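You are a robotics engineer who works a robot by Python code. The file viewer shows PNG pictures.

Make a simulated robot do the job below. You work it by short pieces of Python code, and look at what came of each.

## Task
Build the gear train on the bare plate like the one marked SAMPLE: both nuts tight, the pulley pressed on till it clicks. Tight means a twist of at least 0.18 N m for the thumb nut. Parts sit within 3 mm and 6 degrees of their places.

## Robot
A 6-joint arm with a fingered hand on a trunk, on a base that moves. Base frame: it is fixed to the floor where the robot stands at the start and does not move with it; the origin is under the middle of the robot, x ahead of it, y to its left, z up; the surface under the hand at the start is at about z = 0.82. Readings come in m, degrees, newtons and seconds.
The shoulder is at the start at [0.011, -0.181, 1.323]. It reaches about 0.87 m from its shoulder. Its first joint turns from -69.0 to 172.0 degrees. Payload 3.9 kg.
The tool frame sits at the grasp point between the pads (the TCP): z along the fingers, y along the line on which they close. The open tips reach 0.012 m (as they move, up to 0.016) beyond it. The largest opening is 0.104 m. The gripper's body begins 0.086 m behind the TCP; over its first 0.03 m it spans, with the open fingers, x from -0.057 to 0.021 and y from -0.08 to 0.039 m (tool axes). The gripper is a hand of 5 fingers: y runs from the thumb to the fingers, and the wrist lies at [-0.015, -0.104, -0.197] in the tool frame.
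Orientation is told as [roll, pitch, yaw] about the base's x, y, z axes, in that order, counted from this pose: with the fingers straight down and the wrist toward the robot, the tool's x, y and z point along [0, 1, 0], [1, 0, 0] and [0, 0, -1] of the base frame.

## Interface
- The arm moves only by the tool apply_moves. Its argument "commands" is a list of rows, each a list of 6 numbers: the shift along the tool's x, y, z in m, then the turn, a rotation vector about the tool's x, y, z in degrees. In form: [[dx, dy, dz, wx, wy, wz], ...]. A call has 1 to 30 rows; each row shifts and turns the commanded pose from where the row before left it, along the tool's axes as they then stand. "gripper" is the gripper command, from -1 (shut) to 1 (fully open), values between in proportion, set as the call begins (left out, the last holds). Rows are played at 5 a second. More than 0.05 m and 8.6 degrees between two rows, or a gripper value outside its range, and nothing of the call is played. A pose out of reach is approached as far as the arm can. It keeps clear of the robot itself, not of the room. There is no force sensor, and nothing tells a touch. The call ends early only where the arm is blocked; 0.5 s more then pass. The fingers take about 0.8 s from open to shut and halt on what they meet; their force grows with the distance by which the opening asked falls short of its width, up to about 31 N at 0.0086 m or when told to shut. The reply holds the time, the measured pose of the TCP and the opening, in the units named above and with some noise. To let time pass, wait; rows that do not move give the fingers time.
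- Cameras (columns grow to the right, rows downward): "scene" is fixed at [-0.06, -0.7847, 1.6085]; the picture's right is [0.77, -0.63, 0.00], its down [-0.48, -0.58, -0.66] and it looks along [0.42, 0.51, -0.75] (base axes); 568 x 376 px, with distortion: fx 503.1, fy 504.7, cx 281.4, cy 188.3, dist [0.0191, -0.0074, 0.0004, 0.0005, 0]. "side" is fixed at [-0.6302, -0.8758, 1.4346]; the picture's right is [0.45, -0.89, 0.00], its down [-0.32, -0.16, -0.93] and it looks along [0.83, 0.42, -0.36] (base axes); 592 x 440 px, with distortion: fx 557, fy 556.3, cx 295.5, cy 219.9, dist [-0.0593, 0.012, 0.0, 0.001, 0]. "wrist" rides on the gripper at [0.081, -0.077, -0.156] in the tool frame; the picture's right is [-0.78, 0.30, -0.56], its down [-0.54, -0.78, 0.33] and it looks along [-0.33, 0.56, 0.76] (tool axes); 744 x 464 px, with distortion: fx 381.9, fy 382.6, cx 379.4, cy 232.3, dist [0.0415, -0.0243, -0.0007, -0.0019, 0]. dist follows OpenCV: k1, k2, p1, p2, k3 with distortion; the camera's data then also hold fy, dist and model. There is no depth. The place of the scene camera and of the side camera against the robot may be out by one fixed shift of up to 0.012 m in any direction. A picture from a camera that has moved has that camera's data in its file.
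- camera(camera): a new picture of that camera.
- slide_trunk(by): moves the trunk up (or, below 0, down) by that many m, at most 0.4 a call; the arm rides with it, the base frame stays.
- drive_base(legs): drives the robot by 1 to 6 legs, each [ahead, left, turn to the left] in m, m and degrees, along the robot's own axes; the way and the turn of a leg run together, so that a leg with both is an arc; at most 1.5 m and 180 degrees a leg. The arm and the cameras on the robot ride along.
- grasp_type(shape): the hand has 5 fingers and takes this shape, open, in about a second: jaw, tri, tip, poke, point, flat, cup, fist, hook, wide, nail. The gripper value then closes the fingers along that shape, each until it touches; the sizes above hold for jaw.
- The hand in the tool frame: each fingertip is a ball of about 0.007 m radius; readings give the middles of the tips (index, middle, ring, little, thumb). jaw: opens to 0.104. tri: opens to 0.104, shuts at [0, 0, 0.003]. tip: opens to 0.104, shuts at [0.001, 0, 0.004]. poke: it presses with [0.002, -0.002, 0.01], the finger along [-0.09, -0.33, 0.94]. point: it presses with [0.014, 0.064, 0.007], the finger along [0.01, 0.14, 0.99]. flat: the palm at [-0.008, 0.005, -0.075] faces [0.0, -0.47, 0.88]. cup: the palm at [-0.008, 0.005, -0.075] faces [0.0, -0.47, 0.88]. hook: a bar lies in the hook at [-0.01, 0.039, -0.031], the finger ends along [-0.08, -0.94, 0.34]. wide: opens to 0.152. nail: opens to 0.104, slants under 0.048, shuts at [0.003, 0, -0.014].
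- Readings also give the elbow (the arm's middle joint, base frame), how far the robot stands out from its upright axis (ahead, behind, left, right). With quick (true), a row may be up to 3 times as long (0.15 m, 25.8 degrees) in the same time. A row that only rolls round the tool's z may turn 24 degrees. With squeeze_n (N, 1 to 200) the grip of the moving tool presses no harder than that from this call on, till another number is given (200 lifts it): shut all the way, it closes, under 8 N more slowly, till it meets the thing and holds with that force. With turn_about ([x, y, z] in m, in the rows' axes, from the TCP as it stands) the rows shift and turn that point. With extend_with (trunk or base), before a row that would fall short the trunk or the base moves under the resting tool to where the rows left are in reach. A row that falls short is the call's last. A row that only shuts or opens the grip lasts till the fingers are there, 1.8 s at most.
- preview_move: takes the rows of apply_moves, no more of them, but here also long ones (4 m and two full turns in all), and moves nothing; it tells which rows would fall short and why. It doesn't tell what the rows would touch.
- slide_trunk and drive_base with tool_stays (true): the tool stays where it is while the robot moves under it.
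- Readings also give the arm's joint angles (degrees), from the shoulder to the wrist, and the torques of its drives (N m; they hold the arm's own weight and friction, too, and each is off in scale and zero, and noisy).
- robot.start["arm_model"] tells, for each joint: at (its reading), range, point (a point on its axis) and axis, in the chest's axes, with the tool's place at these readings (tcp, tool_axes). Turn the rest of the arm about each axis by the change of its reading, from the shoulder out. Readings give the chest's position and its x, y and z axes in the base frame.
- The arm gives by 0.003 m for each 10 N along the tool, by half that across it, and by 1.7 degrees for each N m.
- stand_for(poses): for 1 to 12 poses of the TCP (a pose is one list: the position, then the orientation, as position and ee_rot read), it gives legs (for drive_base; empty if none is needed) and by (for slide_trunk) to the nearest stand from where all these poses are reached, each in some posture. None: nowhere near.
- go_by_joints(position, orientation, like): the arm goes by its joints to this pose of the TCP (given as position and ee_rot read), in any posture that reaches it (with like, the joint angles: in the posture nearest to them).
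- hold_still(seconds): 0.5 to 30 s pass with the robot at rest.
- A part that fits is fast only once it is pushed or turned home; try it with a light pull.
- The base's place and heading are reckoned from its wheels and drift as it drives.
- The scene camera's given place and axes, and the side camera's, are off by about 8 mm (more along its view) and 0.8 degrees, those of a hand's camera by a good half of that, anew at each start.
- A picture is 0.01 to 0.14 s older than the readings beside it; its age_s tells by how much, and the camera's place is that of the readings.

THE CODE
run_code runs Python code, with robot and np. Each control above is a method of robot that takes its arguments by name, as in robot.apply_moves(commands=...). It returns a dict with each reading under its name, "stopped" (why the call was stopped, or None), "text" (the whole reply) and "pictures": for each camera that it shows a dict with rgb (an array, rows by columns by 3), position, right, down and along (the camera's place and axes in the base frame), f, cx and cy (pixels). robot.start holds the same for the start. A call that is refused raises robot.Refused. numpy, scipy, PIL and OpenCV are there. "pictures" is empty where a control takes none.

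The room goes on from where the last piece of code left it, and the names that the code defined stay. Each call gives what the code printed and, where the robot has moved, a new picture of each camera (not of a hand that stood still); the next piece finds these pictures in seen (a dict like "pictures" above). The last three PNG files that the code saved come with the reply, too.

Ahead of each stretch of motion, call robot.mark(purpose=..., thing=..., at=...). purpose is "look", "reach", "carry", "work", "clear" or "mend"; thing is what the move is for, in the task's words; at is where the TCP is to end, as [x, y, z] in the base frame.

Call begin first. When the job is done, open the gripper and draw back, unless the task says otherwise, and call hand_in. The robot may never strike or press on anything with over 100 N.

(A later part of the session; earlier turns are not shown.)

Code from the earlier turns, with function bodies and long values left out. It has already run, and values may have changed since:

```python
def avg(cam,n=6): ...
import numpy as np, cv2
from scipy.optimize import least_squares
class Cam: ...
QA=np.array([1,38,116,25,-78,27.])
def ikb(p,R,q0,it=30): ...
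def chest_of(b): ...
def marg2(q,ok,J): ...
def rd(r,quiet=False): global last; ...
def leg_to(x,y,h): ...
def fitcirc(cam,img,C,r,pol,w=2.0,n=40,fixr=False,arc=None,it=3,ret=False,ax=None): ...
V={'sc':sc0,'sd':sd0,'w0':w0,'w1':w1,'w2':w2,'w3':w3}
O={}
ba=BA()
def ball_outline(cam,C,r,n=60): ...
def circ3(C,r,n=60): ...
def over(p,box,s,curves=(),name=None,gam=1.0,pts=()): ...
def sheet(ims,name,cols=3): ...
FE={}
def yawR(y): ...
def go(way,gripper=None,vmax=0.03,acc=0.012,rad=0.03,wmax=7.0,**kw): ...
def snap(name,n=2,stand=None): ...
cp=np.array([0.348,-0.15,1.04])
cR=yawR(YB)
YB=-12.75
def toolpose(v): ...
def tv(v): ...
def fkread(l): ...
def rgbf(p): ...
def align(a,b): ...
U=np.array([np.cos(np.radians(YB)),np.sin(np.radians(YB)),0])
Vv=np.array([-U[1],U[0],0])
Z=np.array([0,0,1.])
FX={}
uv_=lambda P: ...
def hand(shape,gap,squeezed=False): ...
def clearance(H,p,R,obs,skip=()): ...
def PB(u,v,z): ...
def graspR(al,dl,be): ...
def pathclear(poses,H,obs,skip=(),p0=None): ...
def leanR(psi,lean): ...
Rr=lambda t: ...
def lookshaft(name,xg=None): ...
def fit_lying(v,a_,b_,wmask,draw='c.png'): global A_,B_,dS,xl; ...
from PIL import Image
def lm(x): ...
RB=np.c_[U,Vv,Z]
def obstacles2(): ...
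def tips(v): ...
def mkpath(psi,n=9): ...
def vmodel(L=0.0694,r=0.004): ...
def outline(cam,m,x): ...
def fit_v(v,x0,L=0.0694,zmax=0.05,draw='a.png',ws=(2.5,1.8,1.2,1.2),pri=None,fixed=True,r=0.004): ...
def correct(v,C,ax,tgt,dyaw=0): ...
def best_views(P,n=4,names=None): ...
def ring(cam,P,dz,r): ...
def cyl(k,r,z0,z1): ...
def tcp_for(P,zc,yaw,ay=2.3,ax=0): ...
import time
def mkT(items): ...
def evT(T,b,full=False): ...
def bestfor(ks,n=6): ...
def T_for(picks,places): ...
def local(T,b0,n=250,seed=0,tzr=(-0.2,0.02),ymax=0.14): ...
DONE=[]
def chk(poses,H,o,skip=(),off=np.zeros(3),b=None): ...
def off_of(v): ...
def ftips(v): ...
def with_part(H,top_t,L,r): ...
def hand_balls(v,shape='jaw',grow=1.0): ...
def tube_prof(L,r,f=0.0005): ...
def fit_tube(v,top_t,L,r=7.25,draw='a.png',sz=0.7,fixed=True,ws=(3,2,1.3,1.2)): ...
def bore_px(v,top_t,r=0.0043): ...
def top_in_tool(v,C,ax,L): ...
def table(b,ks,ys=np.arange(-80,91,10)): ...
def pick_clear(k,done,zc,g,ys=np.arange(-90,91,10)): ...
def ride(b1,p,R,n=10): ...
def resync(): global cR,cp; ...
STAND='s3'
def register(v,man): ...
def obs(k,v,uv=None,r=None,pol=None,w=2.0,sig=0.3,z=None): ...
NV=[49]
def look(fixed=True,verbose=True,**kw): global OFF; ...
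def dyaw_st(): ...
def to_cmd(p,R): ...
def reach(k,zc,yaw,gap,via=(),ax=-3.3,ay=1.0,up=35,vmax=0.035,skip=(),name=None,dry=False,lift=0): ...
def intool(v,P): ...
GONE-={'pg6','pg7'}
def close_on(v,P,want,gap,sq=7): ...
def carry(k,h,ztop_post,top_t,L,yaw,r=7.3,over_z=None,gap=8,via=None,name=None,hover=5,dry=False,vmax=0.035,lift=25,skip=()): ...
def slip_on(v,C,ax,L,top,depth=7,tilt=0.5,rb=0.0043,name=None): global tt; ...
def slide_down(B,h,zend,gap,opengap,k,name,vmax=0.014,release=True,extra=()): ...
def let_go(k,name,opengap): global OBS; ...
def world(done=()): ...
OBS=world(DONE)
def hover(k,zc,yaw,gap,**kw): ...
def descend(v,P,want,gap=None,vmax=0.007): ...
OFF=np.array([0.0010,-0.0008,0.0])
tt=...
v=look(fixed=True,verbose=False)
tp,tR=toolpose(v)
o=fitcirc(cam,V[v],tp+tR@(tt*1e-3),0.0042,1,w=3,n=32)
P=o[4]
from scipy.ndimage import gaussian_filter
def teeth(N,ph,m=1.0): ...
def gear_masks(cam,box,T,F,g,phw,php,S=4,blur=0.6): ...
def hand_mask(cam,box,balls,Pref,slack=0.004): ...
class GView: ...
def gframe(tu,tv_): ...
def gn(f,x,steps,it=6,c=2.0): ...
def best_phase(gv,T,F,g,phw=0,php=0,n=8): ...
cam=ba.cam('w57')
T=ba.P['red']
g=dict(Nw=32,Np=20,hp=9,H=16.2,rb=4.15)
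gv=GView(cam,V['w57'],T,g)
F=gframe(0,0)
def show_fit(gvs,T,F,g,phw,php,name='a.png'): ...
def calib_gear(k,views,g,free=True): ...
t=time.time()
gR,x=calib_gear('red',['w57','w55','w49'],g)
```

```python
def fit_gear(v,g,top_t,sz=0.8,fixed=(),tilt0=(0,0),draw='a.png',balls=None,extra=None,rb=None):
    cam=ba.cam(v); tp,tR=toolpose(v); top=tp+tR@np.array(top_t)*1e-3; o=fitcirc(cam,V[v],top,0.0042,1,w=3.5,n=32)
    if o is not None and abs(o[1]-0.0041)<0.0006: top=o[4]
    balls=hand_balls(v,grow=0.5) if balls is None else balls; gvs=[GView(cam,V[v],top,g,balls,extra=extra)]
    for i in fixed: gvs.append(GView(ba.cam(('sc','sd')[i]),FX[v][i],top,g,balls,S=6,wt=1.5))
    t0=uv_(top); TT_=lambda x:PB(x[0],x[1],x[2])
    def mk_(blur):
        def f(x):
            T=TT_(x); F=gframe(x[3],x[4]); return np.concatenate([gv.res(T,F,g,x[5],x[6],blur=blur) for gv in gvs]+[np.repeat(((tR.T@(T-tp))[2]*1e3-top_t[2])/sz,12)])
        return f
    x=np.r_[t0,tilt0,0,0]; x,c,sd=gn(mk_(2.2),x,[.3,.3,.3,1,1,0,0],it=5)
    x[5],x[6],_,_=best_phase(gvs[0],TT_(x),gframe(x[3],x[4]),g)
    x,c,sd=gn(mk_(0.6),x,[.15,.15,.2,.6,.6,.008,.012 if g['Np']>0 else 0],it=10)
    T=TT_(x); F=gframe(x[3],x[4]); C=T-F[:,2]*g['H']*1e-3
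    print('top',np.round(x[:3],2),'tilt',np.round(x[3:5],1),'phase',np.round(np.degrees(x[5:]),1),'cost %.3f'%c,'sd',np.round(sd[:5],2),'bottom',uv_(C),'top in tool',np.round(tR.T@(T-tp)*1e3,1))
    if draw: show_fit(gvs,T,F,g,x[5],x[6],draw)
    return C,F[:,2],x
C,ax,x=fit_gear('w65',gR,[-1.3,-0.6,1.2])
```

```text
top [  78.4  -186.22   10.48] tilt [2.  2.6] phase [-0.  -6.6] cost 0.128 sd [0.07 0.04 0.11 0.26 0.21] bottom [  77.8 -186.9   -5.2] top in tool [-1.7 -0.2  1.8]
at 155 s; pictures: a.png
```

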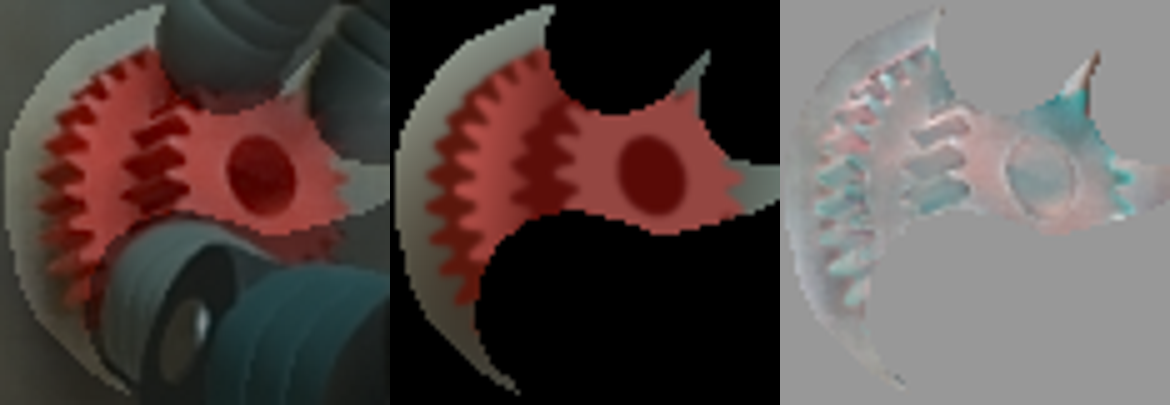

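```python
top_t=[-1.7,-0.2,1.8]
if carry('red','h1',60,top_t,16,25,r=17,over_z=84,gap=15,name='red gear',lift=12,vmax=0.032):
    v=look(); print(last['fingertips']); C,ax,x=fit_gear(v,gR,top_t,fixed=(0,1))
```

```text
rows 14 clear (10.6, 'part', 'h2') at 13 ik min 32 at 13
t 159.2 p [0.3954, -0.2137, 0.9362] e [0.1, 0.1, 12.2] err mm [1.  0.7 0.8] gap 0.0126 q [11.0, 18.5, 0.0, 107.3, 20.0, -80.2, 0.6] tq [10.38, 4.83, -0.14, 7.1, -0.78, 0.77, -0.1]
w66 dpose [0.24 0.76 0.23] [-0.043  0.002  0.01 ] b0:0.10 b5:0.02 b6:0.08 studM:0.11 sp1:0.08 blue:0.02 yellow:0.07 nutA:0.04 t3:4.15 t4:1.48
w66 tool [ 0.3957 -0.2142  0.9351] [ 0.0883  0.1525 12.1055] read [0.3954, -0.2137, 0.9362] [0.1, 0.1, 12.2]
off [ 1.3  0.1 -0.3] features 8
[[0.0059, 0.0117, 0.0042], [-0.0118, 0.0132, 0.004], [-0.0274, 0.0079, -0.0003], [-0.0416, 0.0092, -0.0126], [0.0002, -0.0136, 0.0016]]
top [ 0.92 95.96 81.25] tilt [3.5 1.1] phase [ 5.4 -1. ] cost 0.412 sd [0.05 0.03 0.08 0.19 0.14] bottom [-0.  95.7 65.6] top in tool [-2.4  0.3  1.5]
at 159 s; pictures: scene, wrist, side, a.png
```

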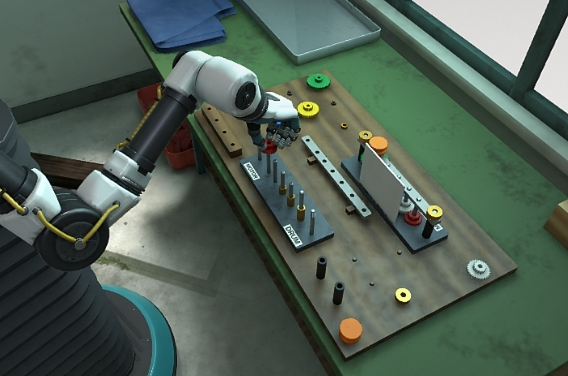

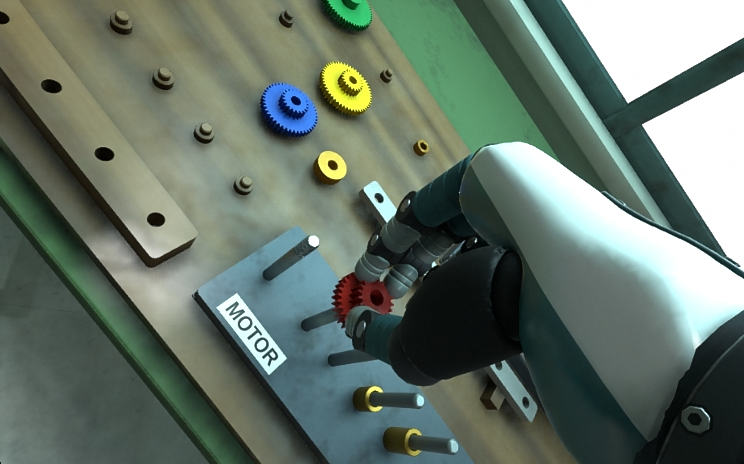

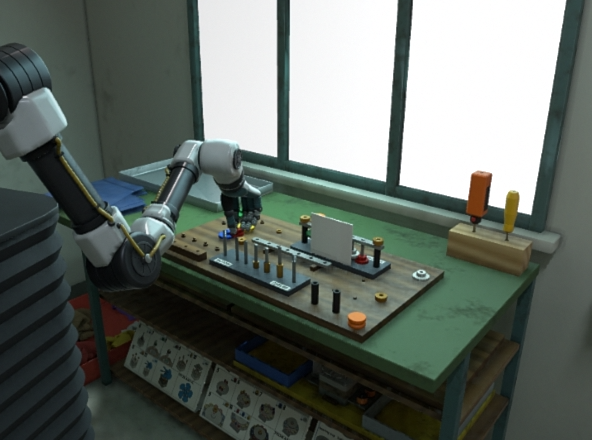

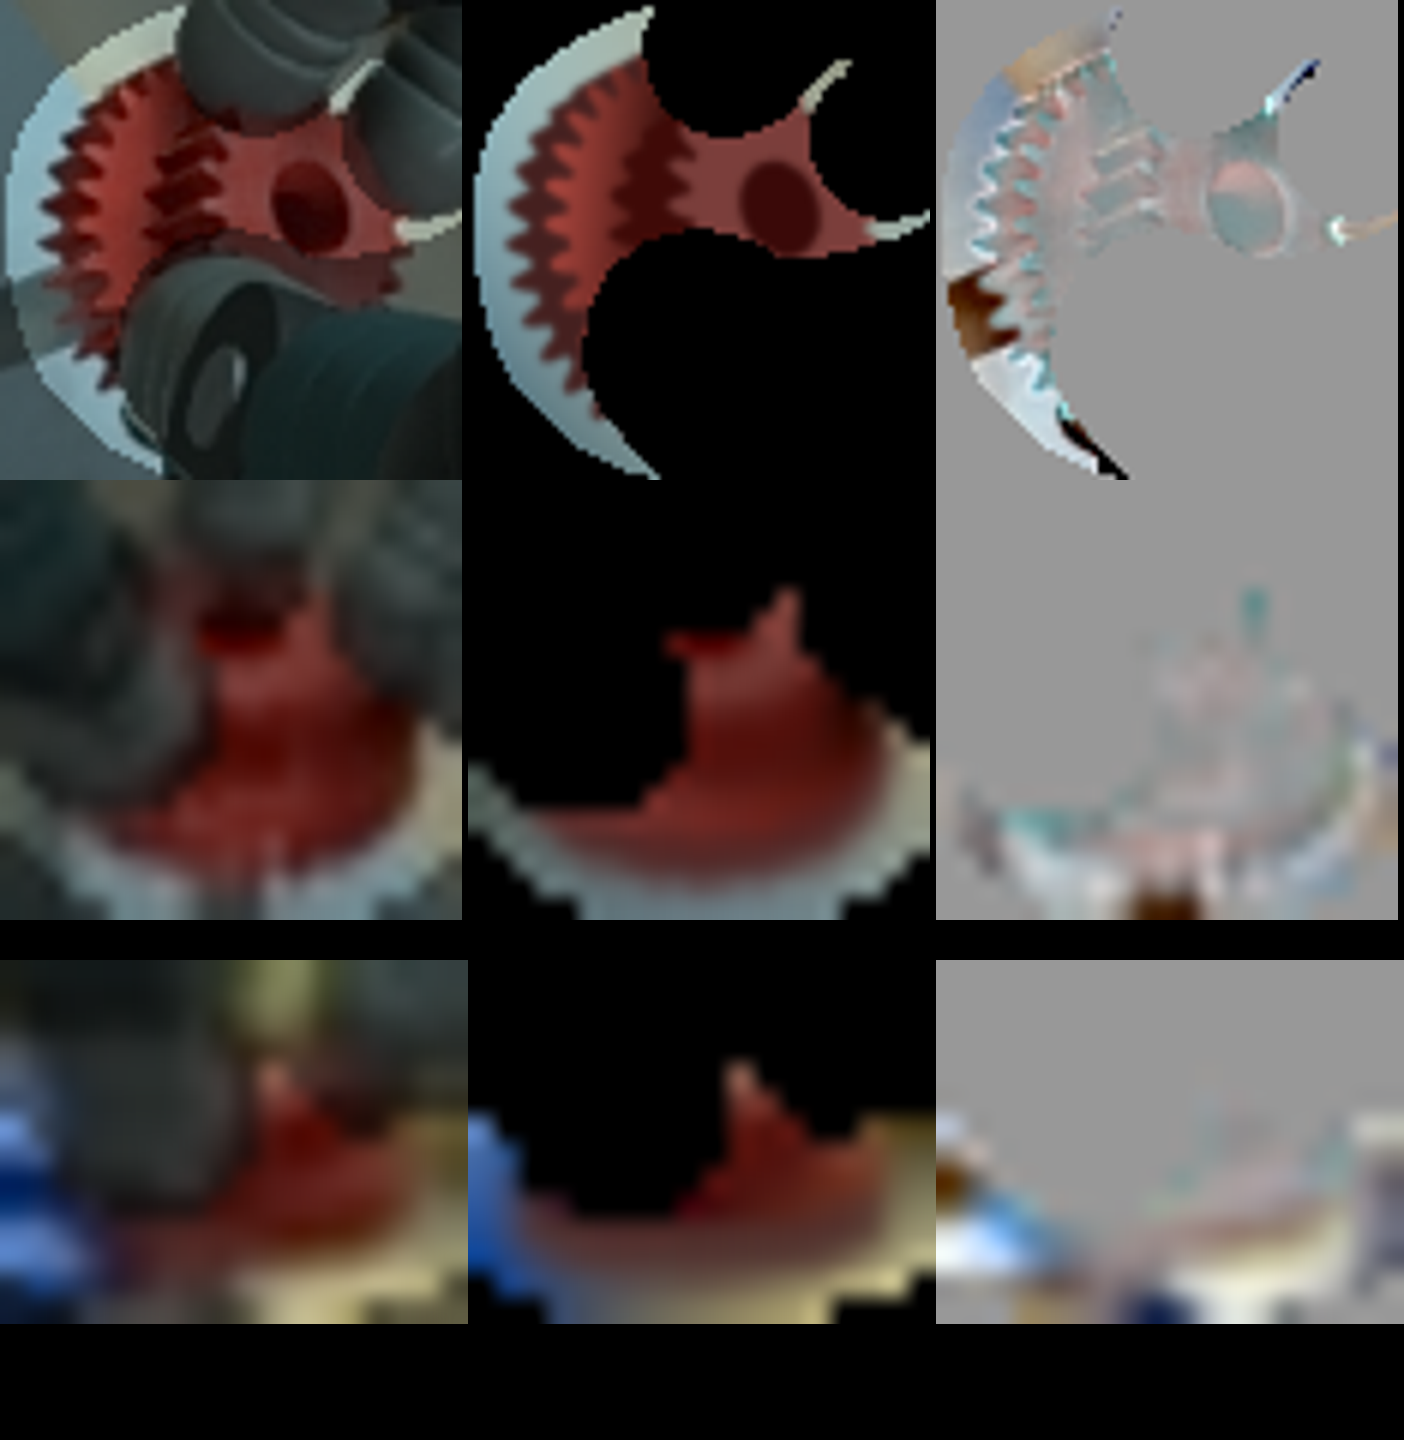

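```python
cam=ba.cam(v)
over(V[v],(290,220,480,464),5,[(outline(cam,vmodel(0.0597),list(uv_(ba.P[k]))+[0,0]),'red') for k in ('h1','h2','h3','h4')]+[(ring(cam,ba.P[k],0,2.7),'yellow') for k in ('t3','t4','studM')]+[(ring(cam,ba.P['h3'],16.4,7.25),'cyan'),(ring(cam,ba.P['h4'],24.6,7.25),'cyan')],'a.png',gam=0.7)
for k in ('t3','t4'): O.pop((k,v),None)
```

```text
at 159 s; pictures: a.png
```

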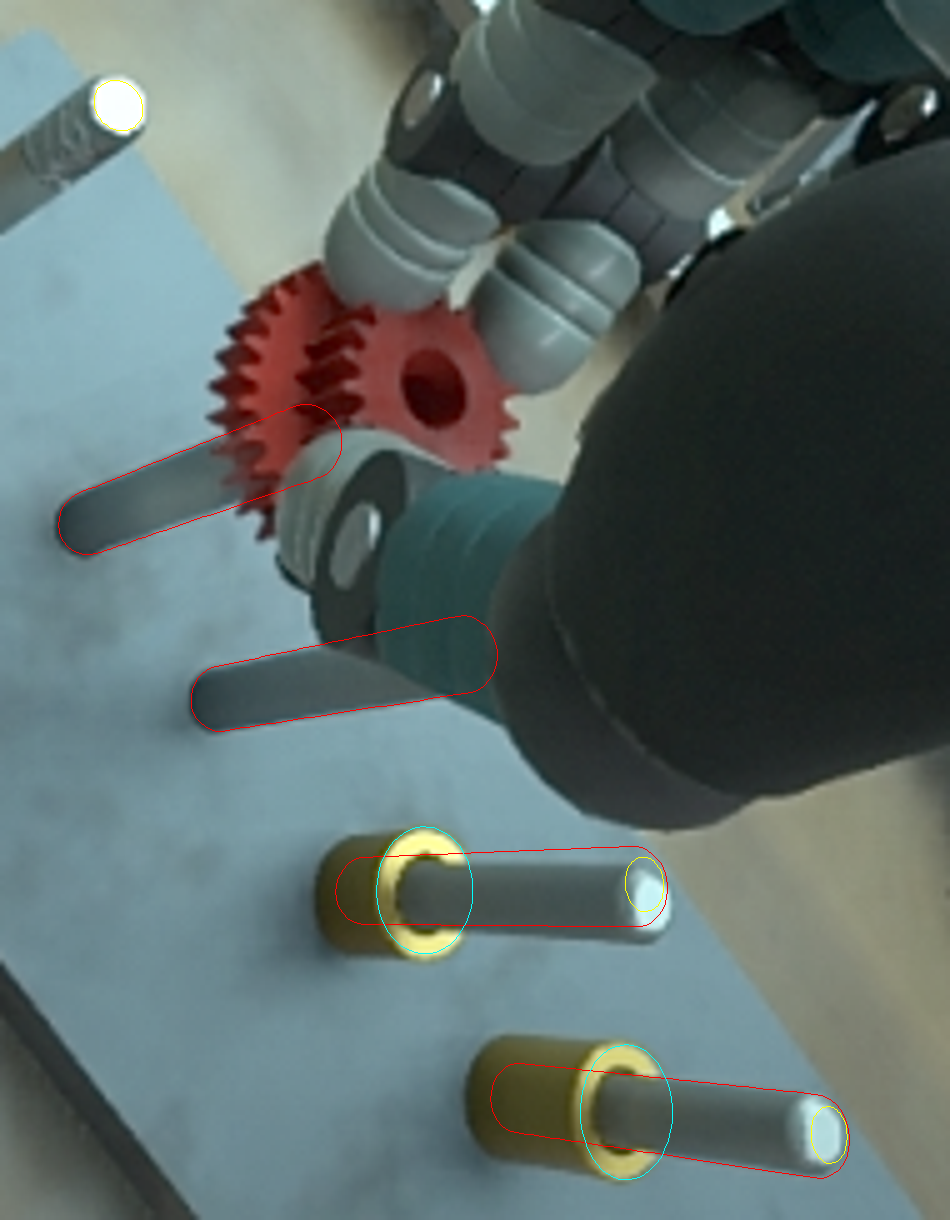

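```python
GONE|={'t1','t2','t3','t4'}
v,ok,B=slip_on(v,C,ax,15.8,ba.P['t1'],name='red gear',tilt=0.7,depth=6); print(ok)
C,ax,x=fit_gear(v,gR,tt)
```

```text
w67 tool [ 0.3932 -0.2139  0.9238] [-0.0835 -2.2875 12.1112] read [0.3922, -0.2145, 0.9234] [-0.1, -2.3, 12.1]
off [-0.1  0.1  0.2] features 8
bore px [376.3468 297.339 ] [376.6899 298.0331] bottom now [-1.5 95.8 54.3] [[0.0049, 0.0116, 0.0041], [-0.0118, 0.0132, 0.004], [-0.0277, 0.0069, 0.0005], [-0.0416, 0.0092, -0.0126], [0.0002, -0.0136, 0.0016]]
True
top [-0.2  95.08 67.82] tilt [ 1.3 -0.5] phase [ 5.1 -1.6] cost 0.481 sd [0.06 0.03 0.08 0.2  0.15] bottom [-0.6 95.2 52.1] top in tool [-3.6  1.1  3.7]
at 161 s; pictures: scene, wrist, side, a.png
```

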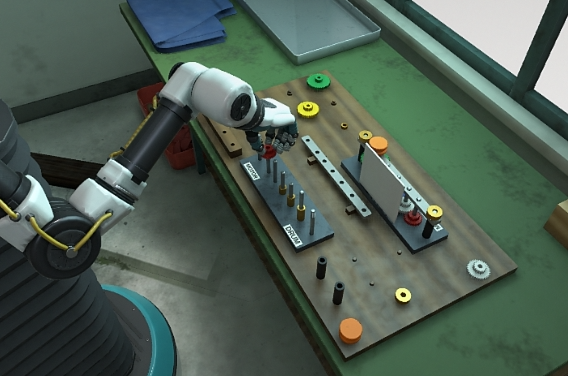

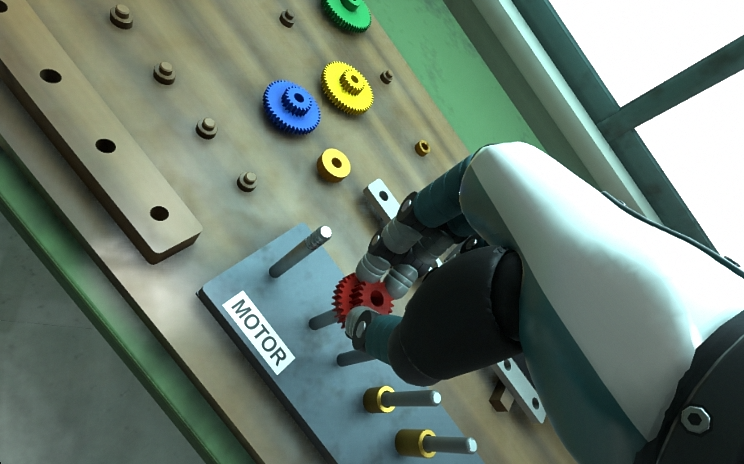

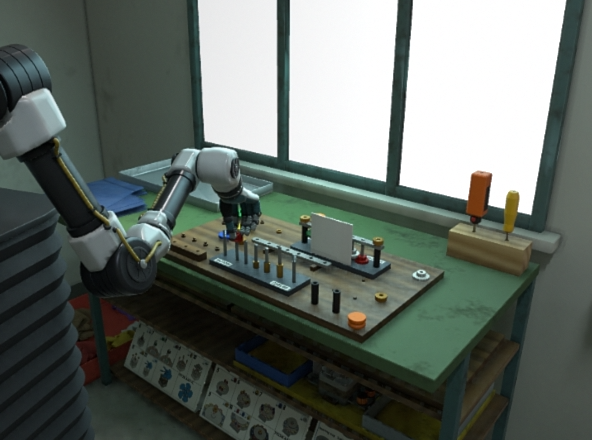

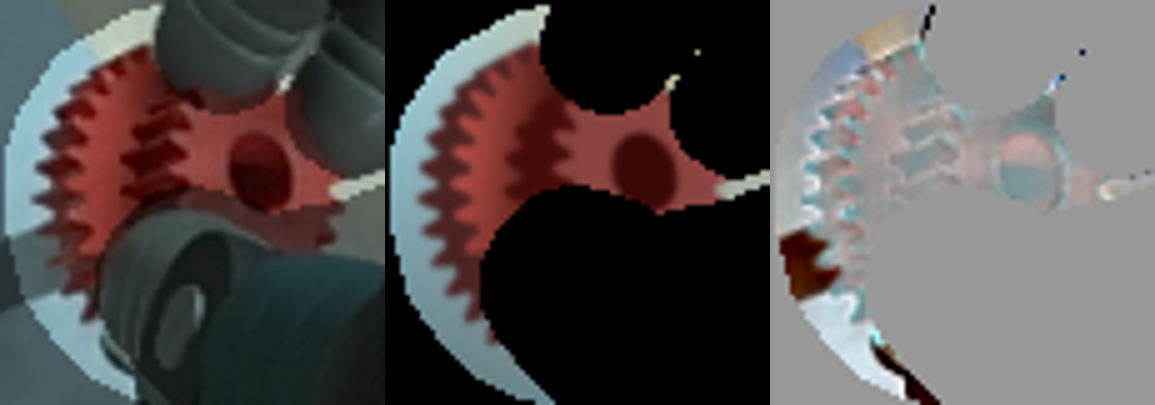

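```python
v=slide_down(B,'h1',0.4,14,26,'red','red gear',vmax=0.012)
v=look(fixed=False,verbose=False)
C,ax,x=fit_gear(v,gR,intool(v,ba.P['h1']+0.016*Z),sz=0.4)
```

```text
rows 7 clear (14.5, 'index', 'studM') at 6 ik min 25 at 6
rows 7 clear (15.1, 'index', 'studM') at 6 ik min 25 at 6
t 162.4 p [0.3935, -0.2144, 0.8714] e [-0.1, -2.4, 12.1] err mm [-0.2 -0.5  1.7] gap 0.0127 q [6.3, 16.2, 0.0, 100.3, 18.2, -66.6, -2.6] tq [8.09, 4.85, 0.17, 7.08, -0.71, 0.63, -0.01]
w68 tool [ 0.3937 -0.2141  0.8703] [-0.0617 -2.2795 12.119 ] read [0.3935, -0.2144, 0.8714] [-0.1, -2.4, 12.1]
off [-0.  -0.2  0.7] features 6
top now [-1.  95.7 16.6] [377.0429 298.9793] [[0.0049, 0.0116, 0.0041], [-0.0118, 0.0132, 0.004], [-0.0277, 0.0069, 0.0005], [-0.0416, 0.0092, -0.0126], [0.0002, -0.0136, 0.0016]]
w69 tool [ 0.3934 -0.2146  0.8692] [-0.057  -2.243  12.1278] read [0.3935, -0.2144, 0.8687] [-0.1, -2.2, 12.1]
off [-0.2 -0.7 -0.5] features 6
top [-0.56 95.61 15.17] tilt [1.  0.1] phase [ 4.6 -1.5] cost 0.186 sd [0.05 0.03 0.08 0.15 0.14] bottom [-0.8 95.6 -0.6] top in tool [-2.2  1.   1.8]
at 164 s; pictures: scene, wrist, side, a.png
```

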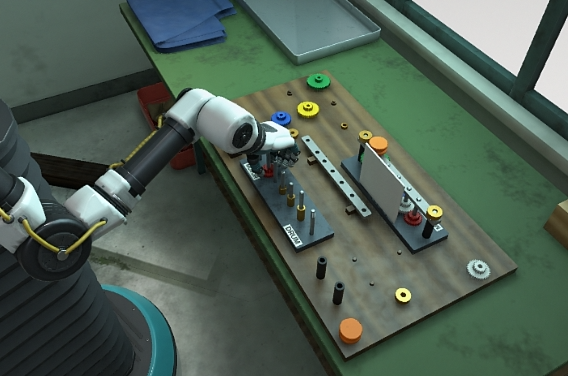

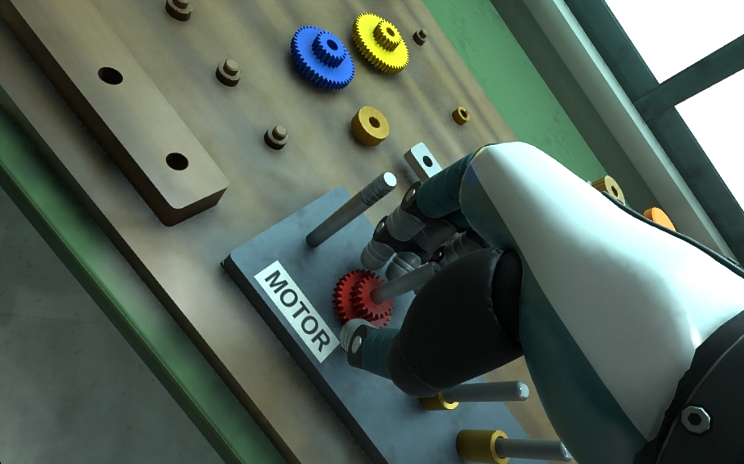

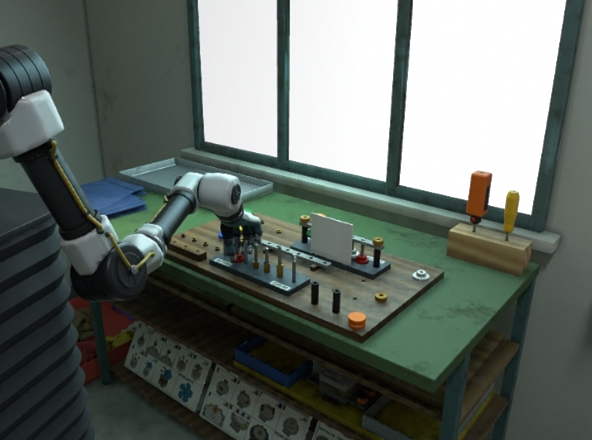

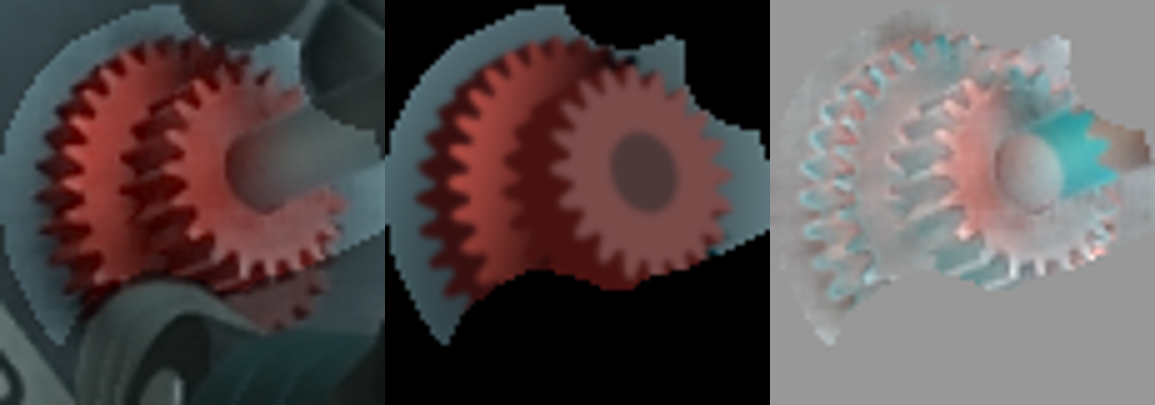

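```python
YS=np.arange(-50,81,10)
def dens(pts,step=35):
    o=[]
    for a,b in zip(pts[:-1],pts[1:]):
        a,b=np.array(a,float),np.array(b,float); n=max(1,int(np.ceil(np.linalg.norm(b-a)/step))); o+=[a+(b-a)*t for t in np.arange(n)/n]
    return o+[np.array(pts[-1],float)]
RY=np.array([yawR(YB+y) for y in YS])
def path_grid(pts,b):
    P=np.array([PB(*p) for p in pts]); LP=np.repeat(P,len(YS),0); LR=np.tile(RY,(len(P),1,1)); c,Rb=chest_of(b)
    q,ok,J=ikb((LP-c)@Rb,Rb.T@LR,QA,22); return marg2(q,ok,J).reshape(len(P),len(YS))
def dp(Mg,first,nfix0,nfix1,lastok=None):
    n=len(Mg); val=np.where(np.isin(YS,first),Mg[0],-99.); back=[]
    for i in range(1,n):
        mv=0 if (i<=nfix0 or i>=n-nfix1) else 1
        cand=np.stack([np.r_[[-99]*max(s,0),val[max(-s,0):len(val)-max(s,0)],[-99]*max(-s,0)]-0.01*abs(s) for s in range(-mv,mv+1)]); j=cand.argmax(0); back.append(np.arange(len(YS))-(j-mv)); val=np.minimum(cand.max(0),Mg[i])
    if lastok is not None: val=np.where(np.isin(YS,lastok),val,-99)
    j=int(val.argmax()); m=val[j]; ys=[j]
    for bk in back[::-1]: ys.append(int(bk[ys[-1]]))
    return round(float(m)),[int(YS[j]) for j in ys[::-1]]
PATHS={'sp1':([(0,67,12)]+dens([(0,67,80),(110,115,70),(217,154,25)])+[(217,154,-4)],[10,20]),
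 'white':([(0,67,25)]+dens([(0,67,85),(100,-50,135),(190,-200,125),(227,-273,45)],45)+[(227,-273,2)],[10,20]),
 'blue':([(0,35,33)]+dens([(0,35,88),(45,130,85),(98,235,35)])+[(98,235,8)],[10,20]),
 'yellow':([(0,0,41)]+dens([(0,0,90),(80,120,85),(168,236,35)])+[(168,236,8)],[10,20]),
 'green':([(0,-38,49)]+dens([(0,-38,100),(110,140,85),(243,316,35)],45)+[(243,316,8)],[10,20,30])}
def evP(b,ks): return {k:dp(path_grid(PATHS[k][0],b),PATHS[k][1],1,1) for k in ks}
def localP(ks,b0,n=60,seed=0,tzr=(-0.2,0.02),ymax=0.14):
    rng=np.random.default_rng(seed); b=np.array(b0,float); f=lambda b:(lambda e:min(v[0] for v in e.values())+0.03*np.mean([v[0] for v in e.values()]))(evP(tuple(b),ks)); fb=f(b)
    for i in range(n):
        c=b+rng.normal(size=4)*np.array([0.02,0.03,4,0.03])*(1 if i<n/2 else 0.5); c[1]=min(c[1],ymax); c[0]=min(c[0],0.198*c[1]/0.98); c[3]=np.clip(c[3],*tzr); fc=f(c)
        if fc>=fb: b,fb=c,fc
    return np.round(b,3),round(fb,1),evP(tuple(b),ks)
t=time.time()
for b0 in [(-0.122,-0.11,22,0),(-0.034,-0.015,8.6,0),(-0.08,-0.06,16,0)]: print(localP(['sp1','white'],b0,70,tzr=(0,0)),time.time()-t)
```

```text
(array([-0.134, -0.115, 27.379,  0.   ]), np.float64(22.7), {'sp1': (23, [20, 20, 20, 20, 20, 20, 20, 20, 20, 20, 20]), 'white': (22, [20, 20, 20, 10, 0, -10, -20, -30, -30, -30, -30, -20, -20, -20])}) 11.871800899505615
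(array([-0.091, -0.067, 21.479,  0.   ]), np.float64(18.5), {'sp1': (18, [20, 20, 20, 20, 20, 20, 20, 20, 20, 20, 20]), 'white': (18, [10, 10, 10, 0, -10, -20, -30, -30, -30, -30, -30, -30, -30, -30])}) 21.97611927986145
(array([-0.114, -0.092, 23.39 ,  0.   ]), np.float64(20.6), {'sp1': (21, [20, 20, 20, 20, 20, 20, 20, 20, 20, 20, 20]), 'white': (20, [20, 20, 20, 10, 0, -10, -20, -20, -20, -20, -20, -20, -30, -30])}) 33.1936776638031
at 164 s; pictures: none, as the robot has not moved
```

```python
t=time.time()
print(evP((-0.134,-0.115,27.4,0),list(PATHS)))
for b0 in [(-0.134,-0.115,27.4,0)]: print(localP(['sp1','white','blue','yellow'],b0,120,tzr=(0,0)),time.time()-t)
for b0 in [(-0.06,-0.15,33,0),(-0.02,0.0,15,0),(0.02,0.14,-3,0),(-0.02,0.14,-5,-0.15)]: print(localP(['green'],b0,130,tzr=(-0.25,0.025)),time.time()-t)
```

```text
{'sp1': (23, [20, 20, 20, 20, 20, 20, 20, 20, 20, 20, 20]), 'white': (22, [20, 20, 20, 10, 0, -10, -20, -30, -30, -30, -30, -20, -20, -20]), 'blue': (21, [10, 10, 20, 30, 30, 30, 30, 30, 30, 30, 30]), 'yellow': (18, [10, 10, 10, 10, 10, 10, 10, 10, 10, 10, 10, 10, 10]), 'green': (-50, [10, 10, 10, 10, 10, 10, 10, 10, 10, 10, 10, 10, 10, 10])}
(array([-0.15 , -0.145, 29.985,  0.   ]), np.float64(20.7), {'sp1': (21, [20, 20, 20, 20, 20, 20, 20, 20, 20, 20, 20]), 'white': (23, [20, 20, 20, 10, 0, -10, -20, -30, -30, -30, -30, -30, -30, -30]), 'blue': (23, [10, 10, 20, 30, 40, 40, 40, 40, 40, 40, 40]), 'yellow': (20, [10, 10, 10, 10, 10, 10, 10, 10, 10, 10, 10, 10, 10])}) 39.657371520996094
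(array([ -0.062,  -0.05 , -50.874,  -0.02 ]), np.float64(-51.5), {'green': (-50, [30, 30, 40, 50, 60, 60, 60, 60, 60, 60, 60, 60, 60, 60])}) 47.010714530944824
(array([-0.016,  0.14 , -8.306, -0.137]), np.float64(3.1), {'green': (3, [30, 30, 40, 50, 50, 50, 50, 50, 50, 50, 50, 50, 40, 40])}) 58.2097270488739
(array([  0.02 ,   0.14 , -12.302,  -0.168]), np.float64(1.0), {'green': (1, [30, 30, 30, 30, 30, 30, 30, 40, 50, 60, 70, 70, 60, 60])}) 68.51787805557251
(array([ -0.007,   0.14 , -10.678,  -0.226]), np.float64(2.1), {'green': (2, [30, 30, 30, 30, 30, 30, 40, 50, 50, 50, 50, 50, 50, 50])}) 81.10242414474487
at 164 s; pictures: none, as the robot has not moved
```

```python
def drive_to(b,stand,lift,name,gap=26,purpose='reach',H=None):
    global STAND
    pu=cp+lift*1e-3*Z; rp=ride(b,pu,cR); print([tuple(uv_(p)) for p,R in rp[::3]]); c=min(clearance(H or hand('jaw',gap),p+OFF,R,OBS)[0] for p,R in rp); print(c)
    if c[0]<10: print('not moved'); return None
    if lift: go([(pu,cR)],vmax=0.025,acc=0.012)
    robot.mark(purpose=purpose,thing=name,at=[float(x) for x in rp[-1][0]])
    r=rd(robot.drive_base(legs=[leg_to(*b)]),True); print(r['stopped'],last['robot x, y, heading'],last['position'],last['ee_rot'])
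    old=STAND; resync(); STAND=stand; ba.st[stand]=ba.st.get(old,np.zeros(6)).copy(); NV[0]+=1; v='w%d'%NV[0]; snap(v); FX[v]=(avg('scene',3),avg('side',3))
    cam=ba.cam(v); print({k:tuple(np.round(cam.proj(ba.P[k]))) for k in FE if k not in GONE and (ba.P[k]-cam.t)@cam.R[:,2]>0.1 and 0<cam.proj(ba.P[k])[0]<744 and 0<cam.proj(ba.P[k])[1]<464})
    return v
v=drive_to((-0.14,-0.125,28),'s4',78,'shortest spacer')
```

```text
[(np.float64(-2.4), np.float64(97.9), np.float64(95.4)), (np.float64(16.7), np.float64(115.0), np.float64(95.4)), (np.float64(27.0), np.float64(132.9), np.float64(95.4)), (np.float64(28.7), np.float64(150.6), np.float64(95.4))]
(18.705007905358382, 'thumb', 'studM')
t 165.1 p [0.3931, -0.2139, 0.9466] e [-0.1, -2.2, 12.0] err mm [-0.6  0.  -1.1] gap 0.0273 q [9.7, 19.7, 0.0, 110.2, 20.6, -79.1, 1.9] tq [9.56, 5.8, 0.28, 6.82, -0.69, 0.65, 0.01]
None [-0.141, -0.1299, 28.9] [0.4358, -0.1616, 0.9475] [-0.1, -2.3, 34.1]
{'b0': (np.float64(401.0), np.float64(323.0)), 'b1': (np.float64(420.0), np.float64(375.0)), 'b2': (np.float64(434.0), np.float64(414.0)), 'b3': (np.float64(450.0), np.float64(458.0)), 'studM': (np.float64(311.0), np.float64(365.0)), 'sp1': (np.float64(462.0), np.float64(279.0)), 'blue': (np.float64(349.0), np.float64(211.0)), 'yellow': (np.float64(409.0), np.float64(203.0)), 'green': (np.float64(431.0), np.float64(131.0)), 'nutA': (np.float64(365.0), np.float64(278.0)), 'slA': (np.float64(390.0), np.float64(414.0))}
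at 168 s; pictures: scene, wrist, side
```

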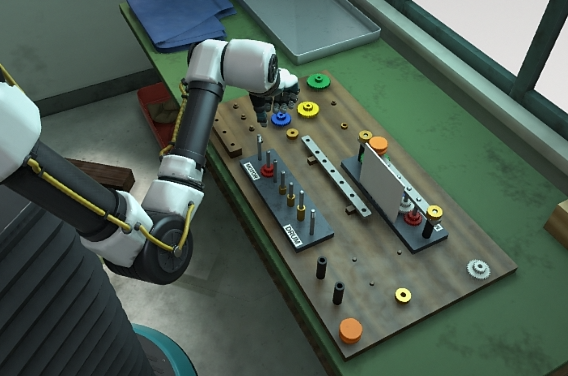

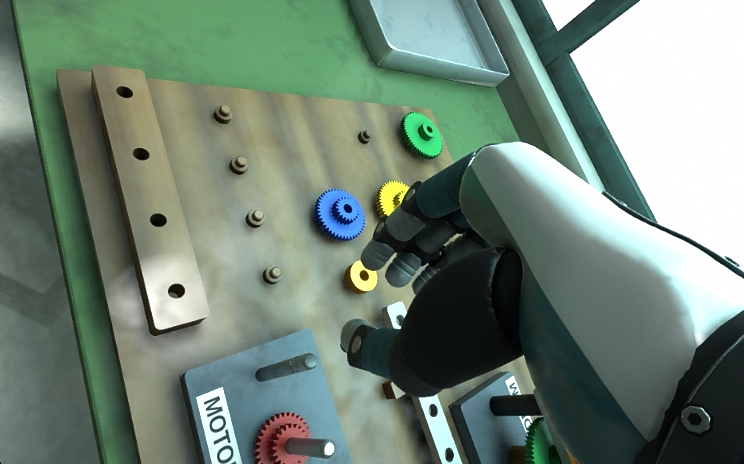

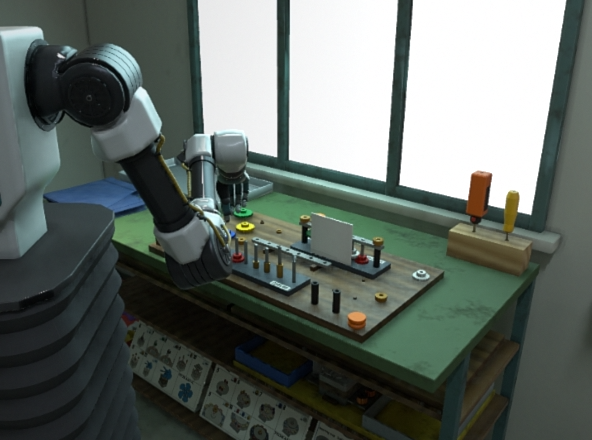

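```python
register(v,{'blue':(348,208),'green':(429,129),'nutA':(364,275),'b2':(433,411),'b3':(449,455),'studM':(310,361)})
for k,uv in (('r1',(124,92)),('r2',(141,154)),('r3',(158,220)),('r4',(176,291))):
    FE[k]=(0.0042,1); obs(k,v,uv,z=7)
for vv,d in (('w67',{'r2':(50,76),'r3':(105,146),'r4':(159,213)}),('w44',{'r1':(200,329),'r2':(274,407)}),('w69',{'r3':(111,76),'r4':(177,161)})):
    for k,uv in d.items(): obs(k,vv,uv)
ba.solve(0); print([(k,uv_(ba.P[k])) for k in ('r1','r2','r3','r4','sp1')]); tv(v)
OFF=off_of(v)[0]; print(OFF*1e3); OBS=world(DONE)
if reach('sp1',-6.9+15,20,21,via=[PB(130,156,75)],up=22,name='shortest spacer',ax=-3.0):
    v=look(); print(intool(v,ba.P['sp1']),last['fingertips'])
```

```text
he [ 2.16   5.15   1.54   0.233  0.11  -0.01 ] +- [0.13  0.14  0.25  0.024 0.024 0.031]
w70 dpose [-0.24 -0.1   0.09] [-0.011 -0.027 -0.066] b0:0.10 b2:0.07 studM:0.06 blue:0.10 green:0.11 nutA:0.11
he [ 2.16   5.15   1.54   0.232  0.11  -0.011] +- [0.13  0.14  0.25  0.024 0.024 0.03 ]
stand [-0.3 -1.8  0. ] [-0.   -0.   -0.19]
w70 tool [ 0.4358 -0.1641  0.9472] [-0.0692 -2.225  33.7792] read [0.4358, -0.1616, 0.9475] [-0.1, -2.3, 34.1]
r1 w70 [124.27  91.7 ] d [ 0.27 -0.3 ] r 4.24 rms 0.10 s 67 [-37.8 328.7   7. ]
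r2 w70 [140.69 153.61] d [-0.31 -0.39] r 4.20 rms 0.09 s 68 [-37.4 285.    7. ]
r3 w70 [157.97 219.68] d [-0.03 -0.32] r 4.22 rms 0.07 s 68 [-37.  241.2   7. ]
r4 w70 [176.09 290.52] d [ 0.09 -0.48] r 4.22 rms 0.09 s 104 [-36.7 197.5   7. ]
r2 w67 [50.25 75.59] d [ 0.25 -0.41] r 4.25 rms 0.07 s 66 [-37.7 284.7   7. ]
r3 w67 [105.35 145.43] d [ 0.35 -0.57] r 4.22 rms 0.09 s 80 [-37.3 241.    7. ]
r4 w67 [159.07 212.98] d [ 0.07 -0.02] r 4.27 rms 0.10 s 98 [-36.9 197.4   7. ]
r1 w44 [200.06 329.08] d [0.06 0.08] r 4.29 rms 0.11 s 93 [-38.4 330.2   7. ]
r2 w44 [274.12 407.32] d [0.12 0.32] r 4.29 rms 0.09 s 54 [-38.  286.3   7. ]
r3 w69 [110.04  75.39] d [-0.96 -0.61] r 4.25 rms 0.10 s 74 [-37.4 240.9   7. ]
r4 w69 [176.81 161.01] d [-0.19  0.01] r 4.24 rms 0.08 s 86 [-37.  197.3   7. ]
he [ 2.19   5.15   1.53   0.234  0.104 -0.015] +- [0.13  0.14  0.25  0.024 0.023 0.03 ]
[('r1', array([-37.6, 330. ,   5.2])), ('r2', array([-37.3, 285.8,   5.5])), ('r3', array([-37. , 241.6,   6. ])), ('r4', array([-36.6, 197.7,   6. ])), ('sp1', array([217. , 153.7,  -6.8]))]
w70 tool [ 0.4357 -0.164   0.9473] [-0.0786 -2.2208 33.8077] read [0.4358, -0.1616, 0.9475] [-0.1, -2.3, 34.1]
[-0.1146 -2.4358 -0.2231]
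rows 12 clear (21.6, 'thumb', 'studM') at 0 ik min 33 at 0
t 171.0 p [0.6172, -0.2021, 0.8628] e [0.2, 0.0, 7.6] err mm [-1.7  0.  -1.3] gap 0.0224 q [41.5, 16.4, 0.0, 43.7, 5.1, -49.6, 12.0] tq [16.05, 5.09, 0.14, 7.93, -0.8, 0.66, 0.06]
w71 dpose [0.9  0.29 0.08] [-0.017  0.032 -0.035] yellow:0.02 green:0.01
w71 tool [ 0.6173 -0.205   0.8639] [ 0.2793 -0.0437  7.4872] read [0.6172, -0.2021, 0.8628] [0.2, 0.0, 7.6]
off [-1.6 -2.8 -0.1] features 2
[-3.4  2.3 18.4] [[0.0067, 0.0176, 0.0033], [-0.0109, 0.0187, 0.0041], [-0.0267, 0.0184, 0.0001], [-0.0432, 0.0202, -0.0115], [0.0001, -0.0186, 0.0024]]
at 171 s; pictures: scene, wrist, side
```

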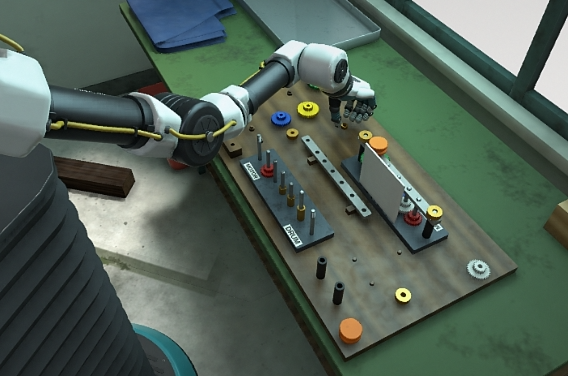

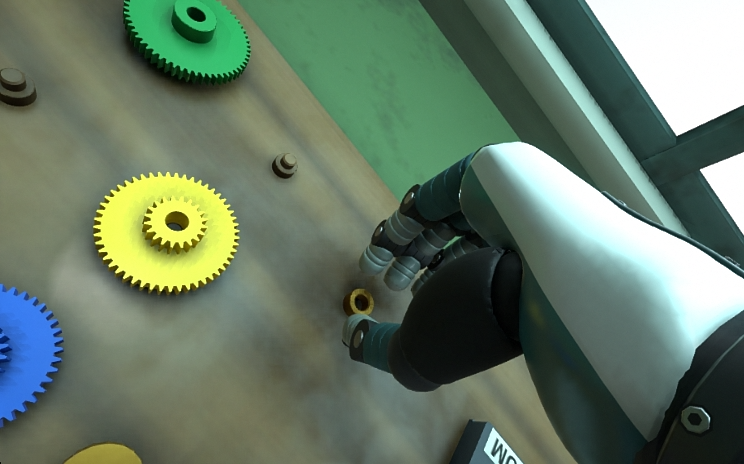

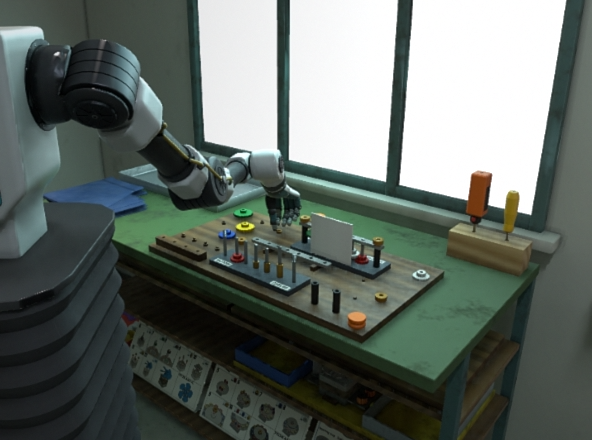

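```python
obs('sp1',v); ba.solve(0); t_=intool(v,ba.P['sp1']); print(t_,uv_(ba.P['sp1']),off_of(v)[0]*1e3)
WS=(-2.8,1.2,1.9)
robot.mark(purpose='reach',thing='shortest spacer',at=[float(x) for x in cp-0.0165*Z])
descend(v,ba.P['sp1'],WS,vmax=0.006)
v=look(fixed=False,verbose=False); obs('sp1',v); ba.solve(0); print(intool(v,ba.P['sp1']),last['fingertips'],off_of(v)[0]*1e3)
cam=ba.cam(v); P=ba.P['sp1']
over(V[v],(320,240,440,350),7,[(ring(cam,P,0,7.25),'cyan'),(ring(cam,P,-8.2,7.25),'magenta')],'a.png',gam=0.6)
```

```text
sp1 w71 [361.35 302.06] d [-0.25  0.49] r 4.50 rms 0.36 s 41 [216.7 153.6  -6.8]
he [ 2.19   5.14   1.52   0.23   0.105 -0.015] +- [0.13  0.14  0.25  0.023 0.023 0.03 ]
[-3.4  2.1 18.4] [216.9 153.7  -6.7] [-1.4639 -2.8167 -0.1414]
t 172.2 p [0.6191, -0.2037, 0.851] e [0.2, -0.1, 7.6] err mm [-0.8 -1.1  3.4] gap 0.0225 q [43.7, 16.0, 0.0, 37.2, 4.9, -45.2, 11.4] tq [14.82, 4.08, 0.79, 5.61, -0.63, 0.56, -0.1]
w72 tool [ 0.6196 -0.2055  0.8505] [ 0.2311 -0.103   7.4954] read [0.6191, -0.2037, 0.851] [0.2, -0.1, 7.6]
off [-0.2 -2.8  3. ] features 1
sp1 w72 [373.69 299.9 ] d [0.96 0.4 ] r 4.72 rms 0.42 s 39 [217.2 153.2  -6.7]
he [ 2.18   5.15   1.53   0.233  0.107 -0.012] +- [0.13  0.14  0.25  0.023 0.023 0.03 ]
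[-2.6 -0.3  4.4] [[0.0067, 0.0176, 0.0033], [-0.0109, 0.0187, 0.0041], [-0.0267, 0.0184, 0.0001], [-0.0432, 0.0202, -0.0115], [0.0001, -0.0186, 0.0024]] [ 0.014  -2.6975  2.3686]
at 172 s; pictures: scene, wrist, side, a.png
```

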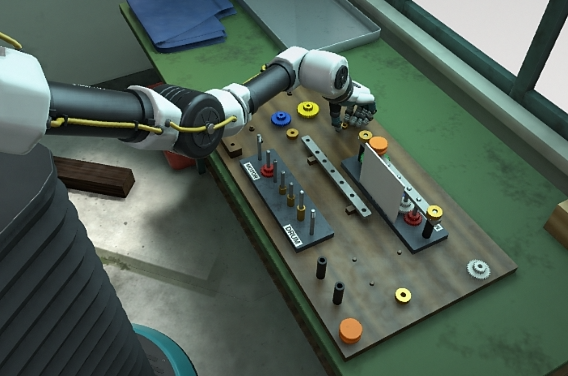

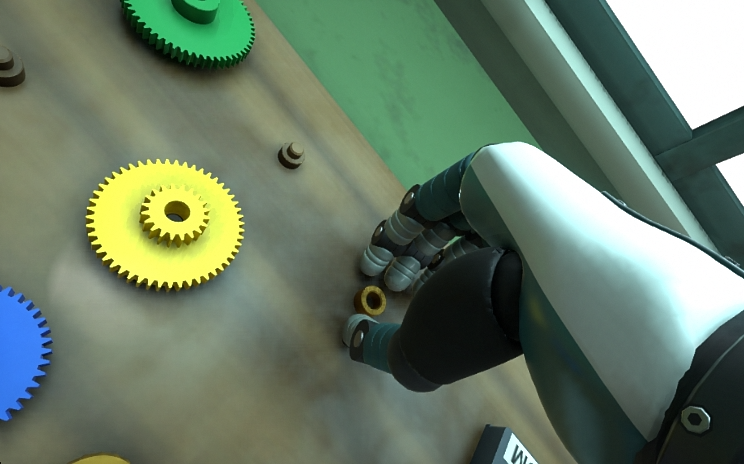

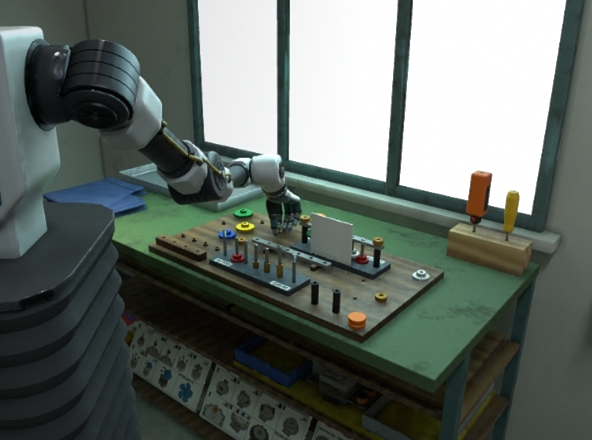

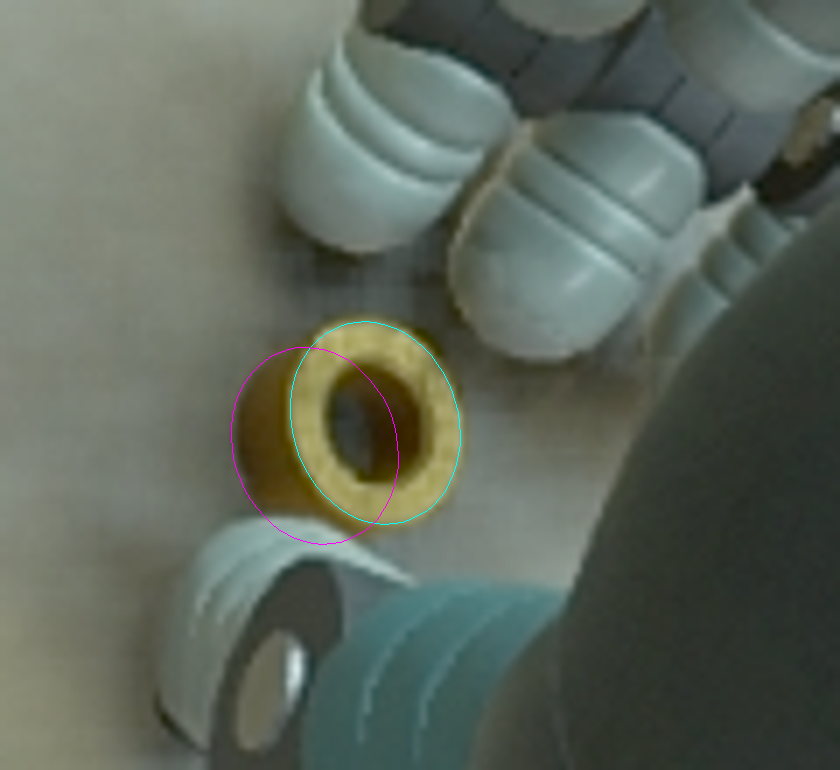

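```python
def pose_t(v,ks):
    cam=ba.cam(v); tp,tR=toolpose(v)
    f=lambda d:np.concatenate([Cam(V[v],cam.R,cam.t+d*1e-3).proj(ba.P[k])-O[(k,v)] for k in ks]); o=least_squares(f,np.zeros(3)); return uv_(tp+o.x*1e-3),np.round(o.fun,2)
for vv in ('w71','w72'):
    obs('yellow',vv,w=1.5,sig=0.2); print(vv,pose_t(vv,['yellow','sp1']),uv_(toolpose(vv)[0]),'cmd',uv_(V[vv]['cmd'][0]),'fk',uv_(fkread(V[vv]['rd'])[0]) )
print(uv_(ba.P['sp1']))
# board height near the spacer from its lower rim
C,ax=fit_tube('w72',intool('w72',ba.P['sp1']),8.2,fixed=False,sz=0.3)
```

```text
yellow w71 [176.74 220.7 ] d [0.05 0.01] r 4.12 rms 0.11 s 95 [168.1 235.6   7.4]
w71 (array([213.8, 156. ,  11.8]), array([-0.04,  0.1 ,  0.06, -0.13])) [213.8 156.   11.7] cmd [214.6 159.1  11.8] fk [210.4 160.5  14.6]
yellow w72 [177.   210.79] d [-0.02 -0.03] r 4.11 rms 0.09 s 92 [168.1 235.7   7.4]
w72 (array([216.4, 156.3,  -2.6]), array([-0.,  0.,  0., -0.])) [216.3 156.2  -2.3] cmd [215.7 158.9  -4.7] fk [211.2 160.4   0.8]
[216.9 153.7  -6.7]
bore [373.69 299.9 ] 4.7 0.43 on z [217.  153.5  -6.7]
bottom [217.35 153.85 -14.45  -4.19  -1.03] +- [0.41 0.18 0.53 1.09 1.13] res 0.50 top in tool [-2.5 -0.4  4. ]
at 172 s; pictures: a.png
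```

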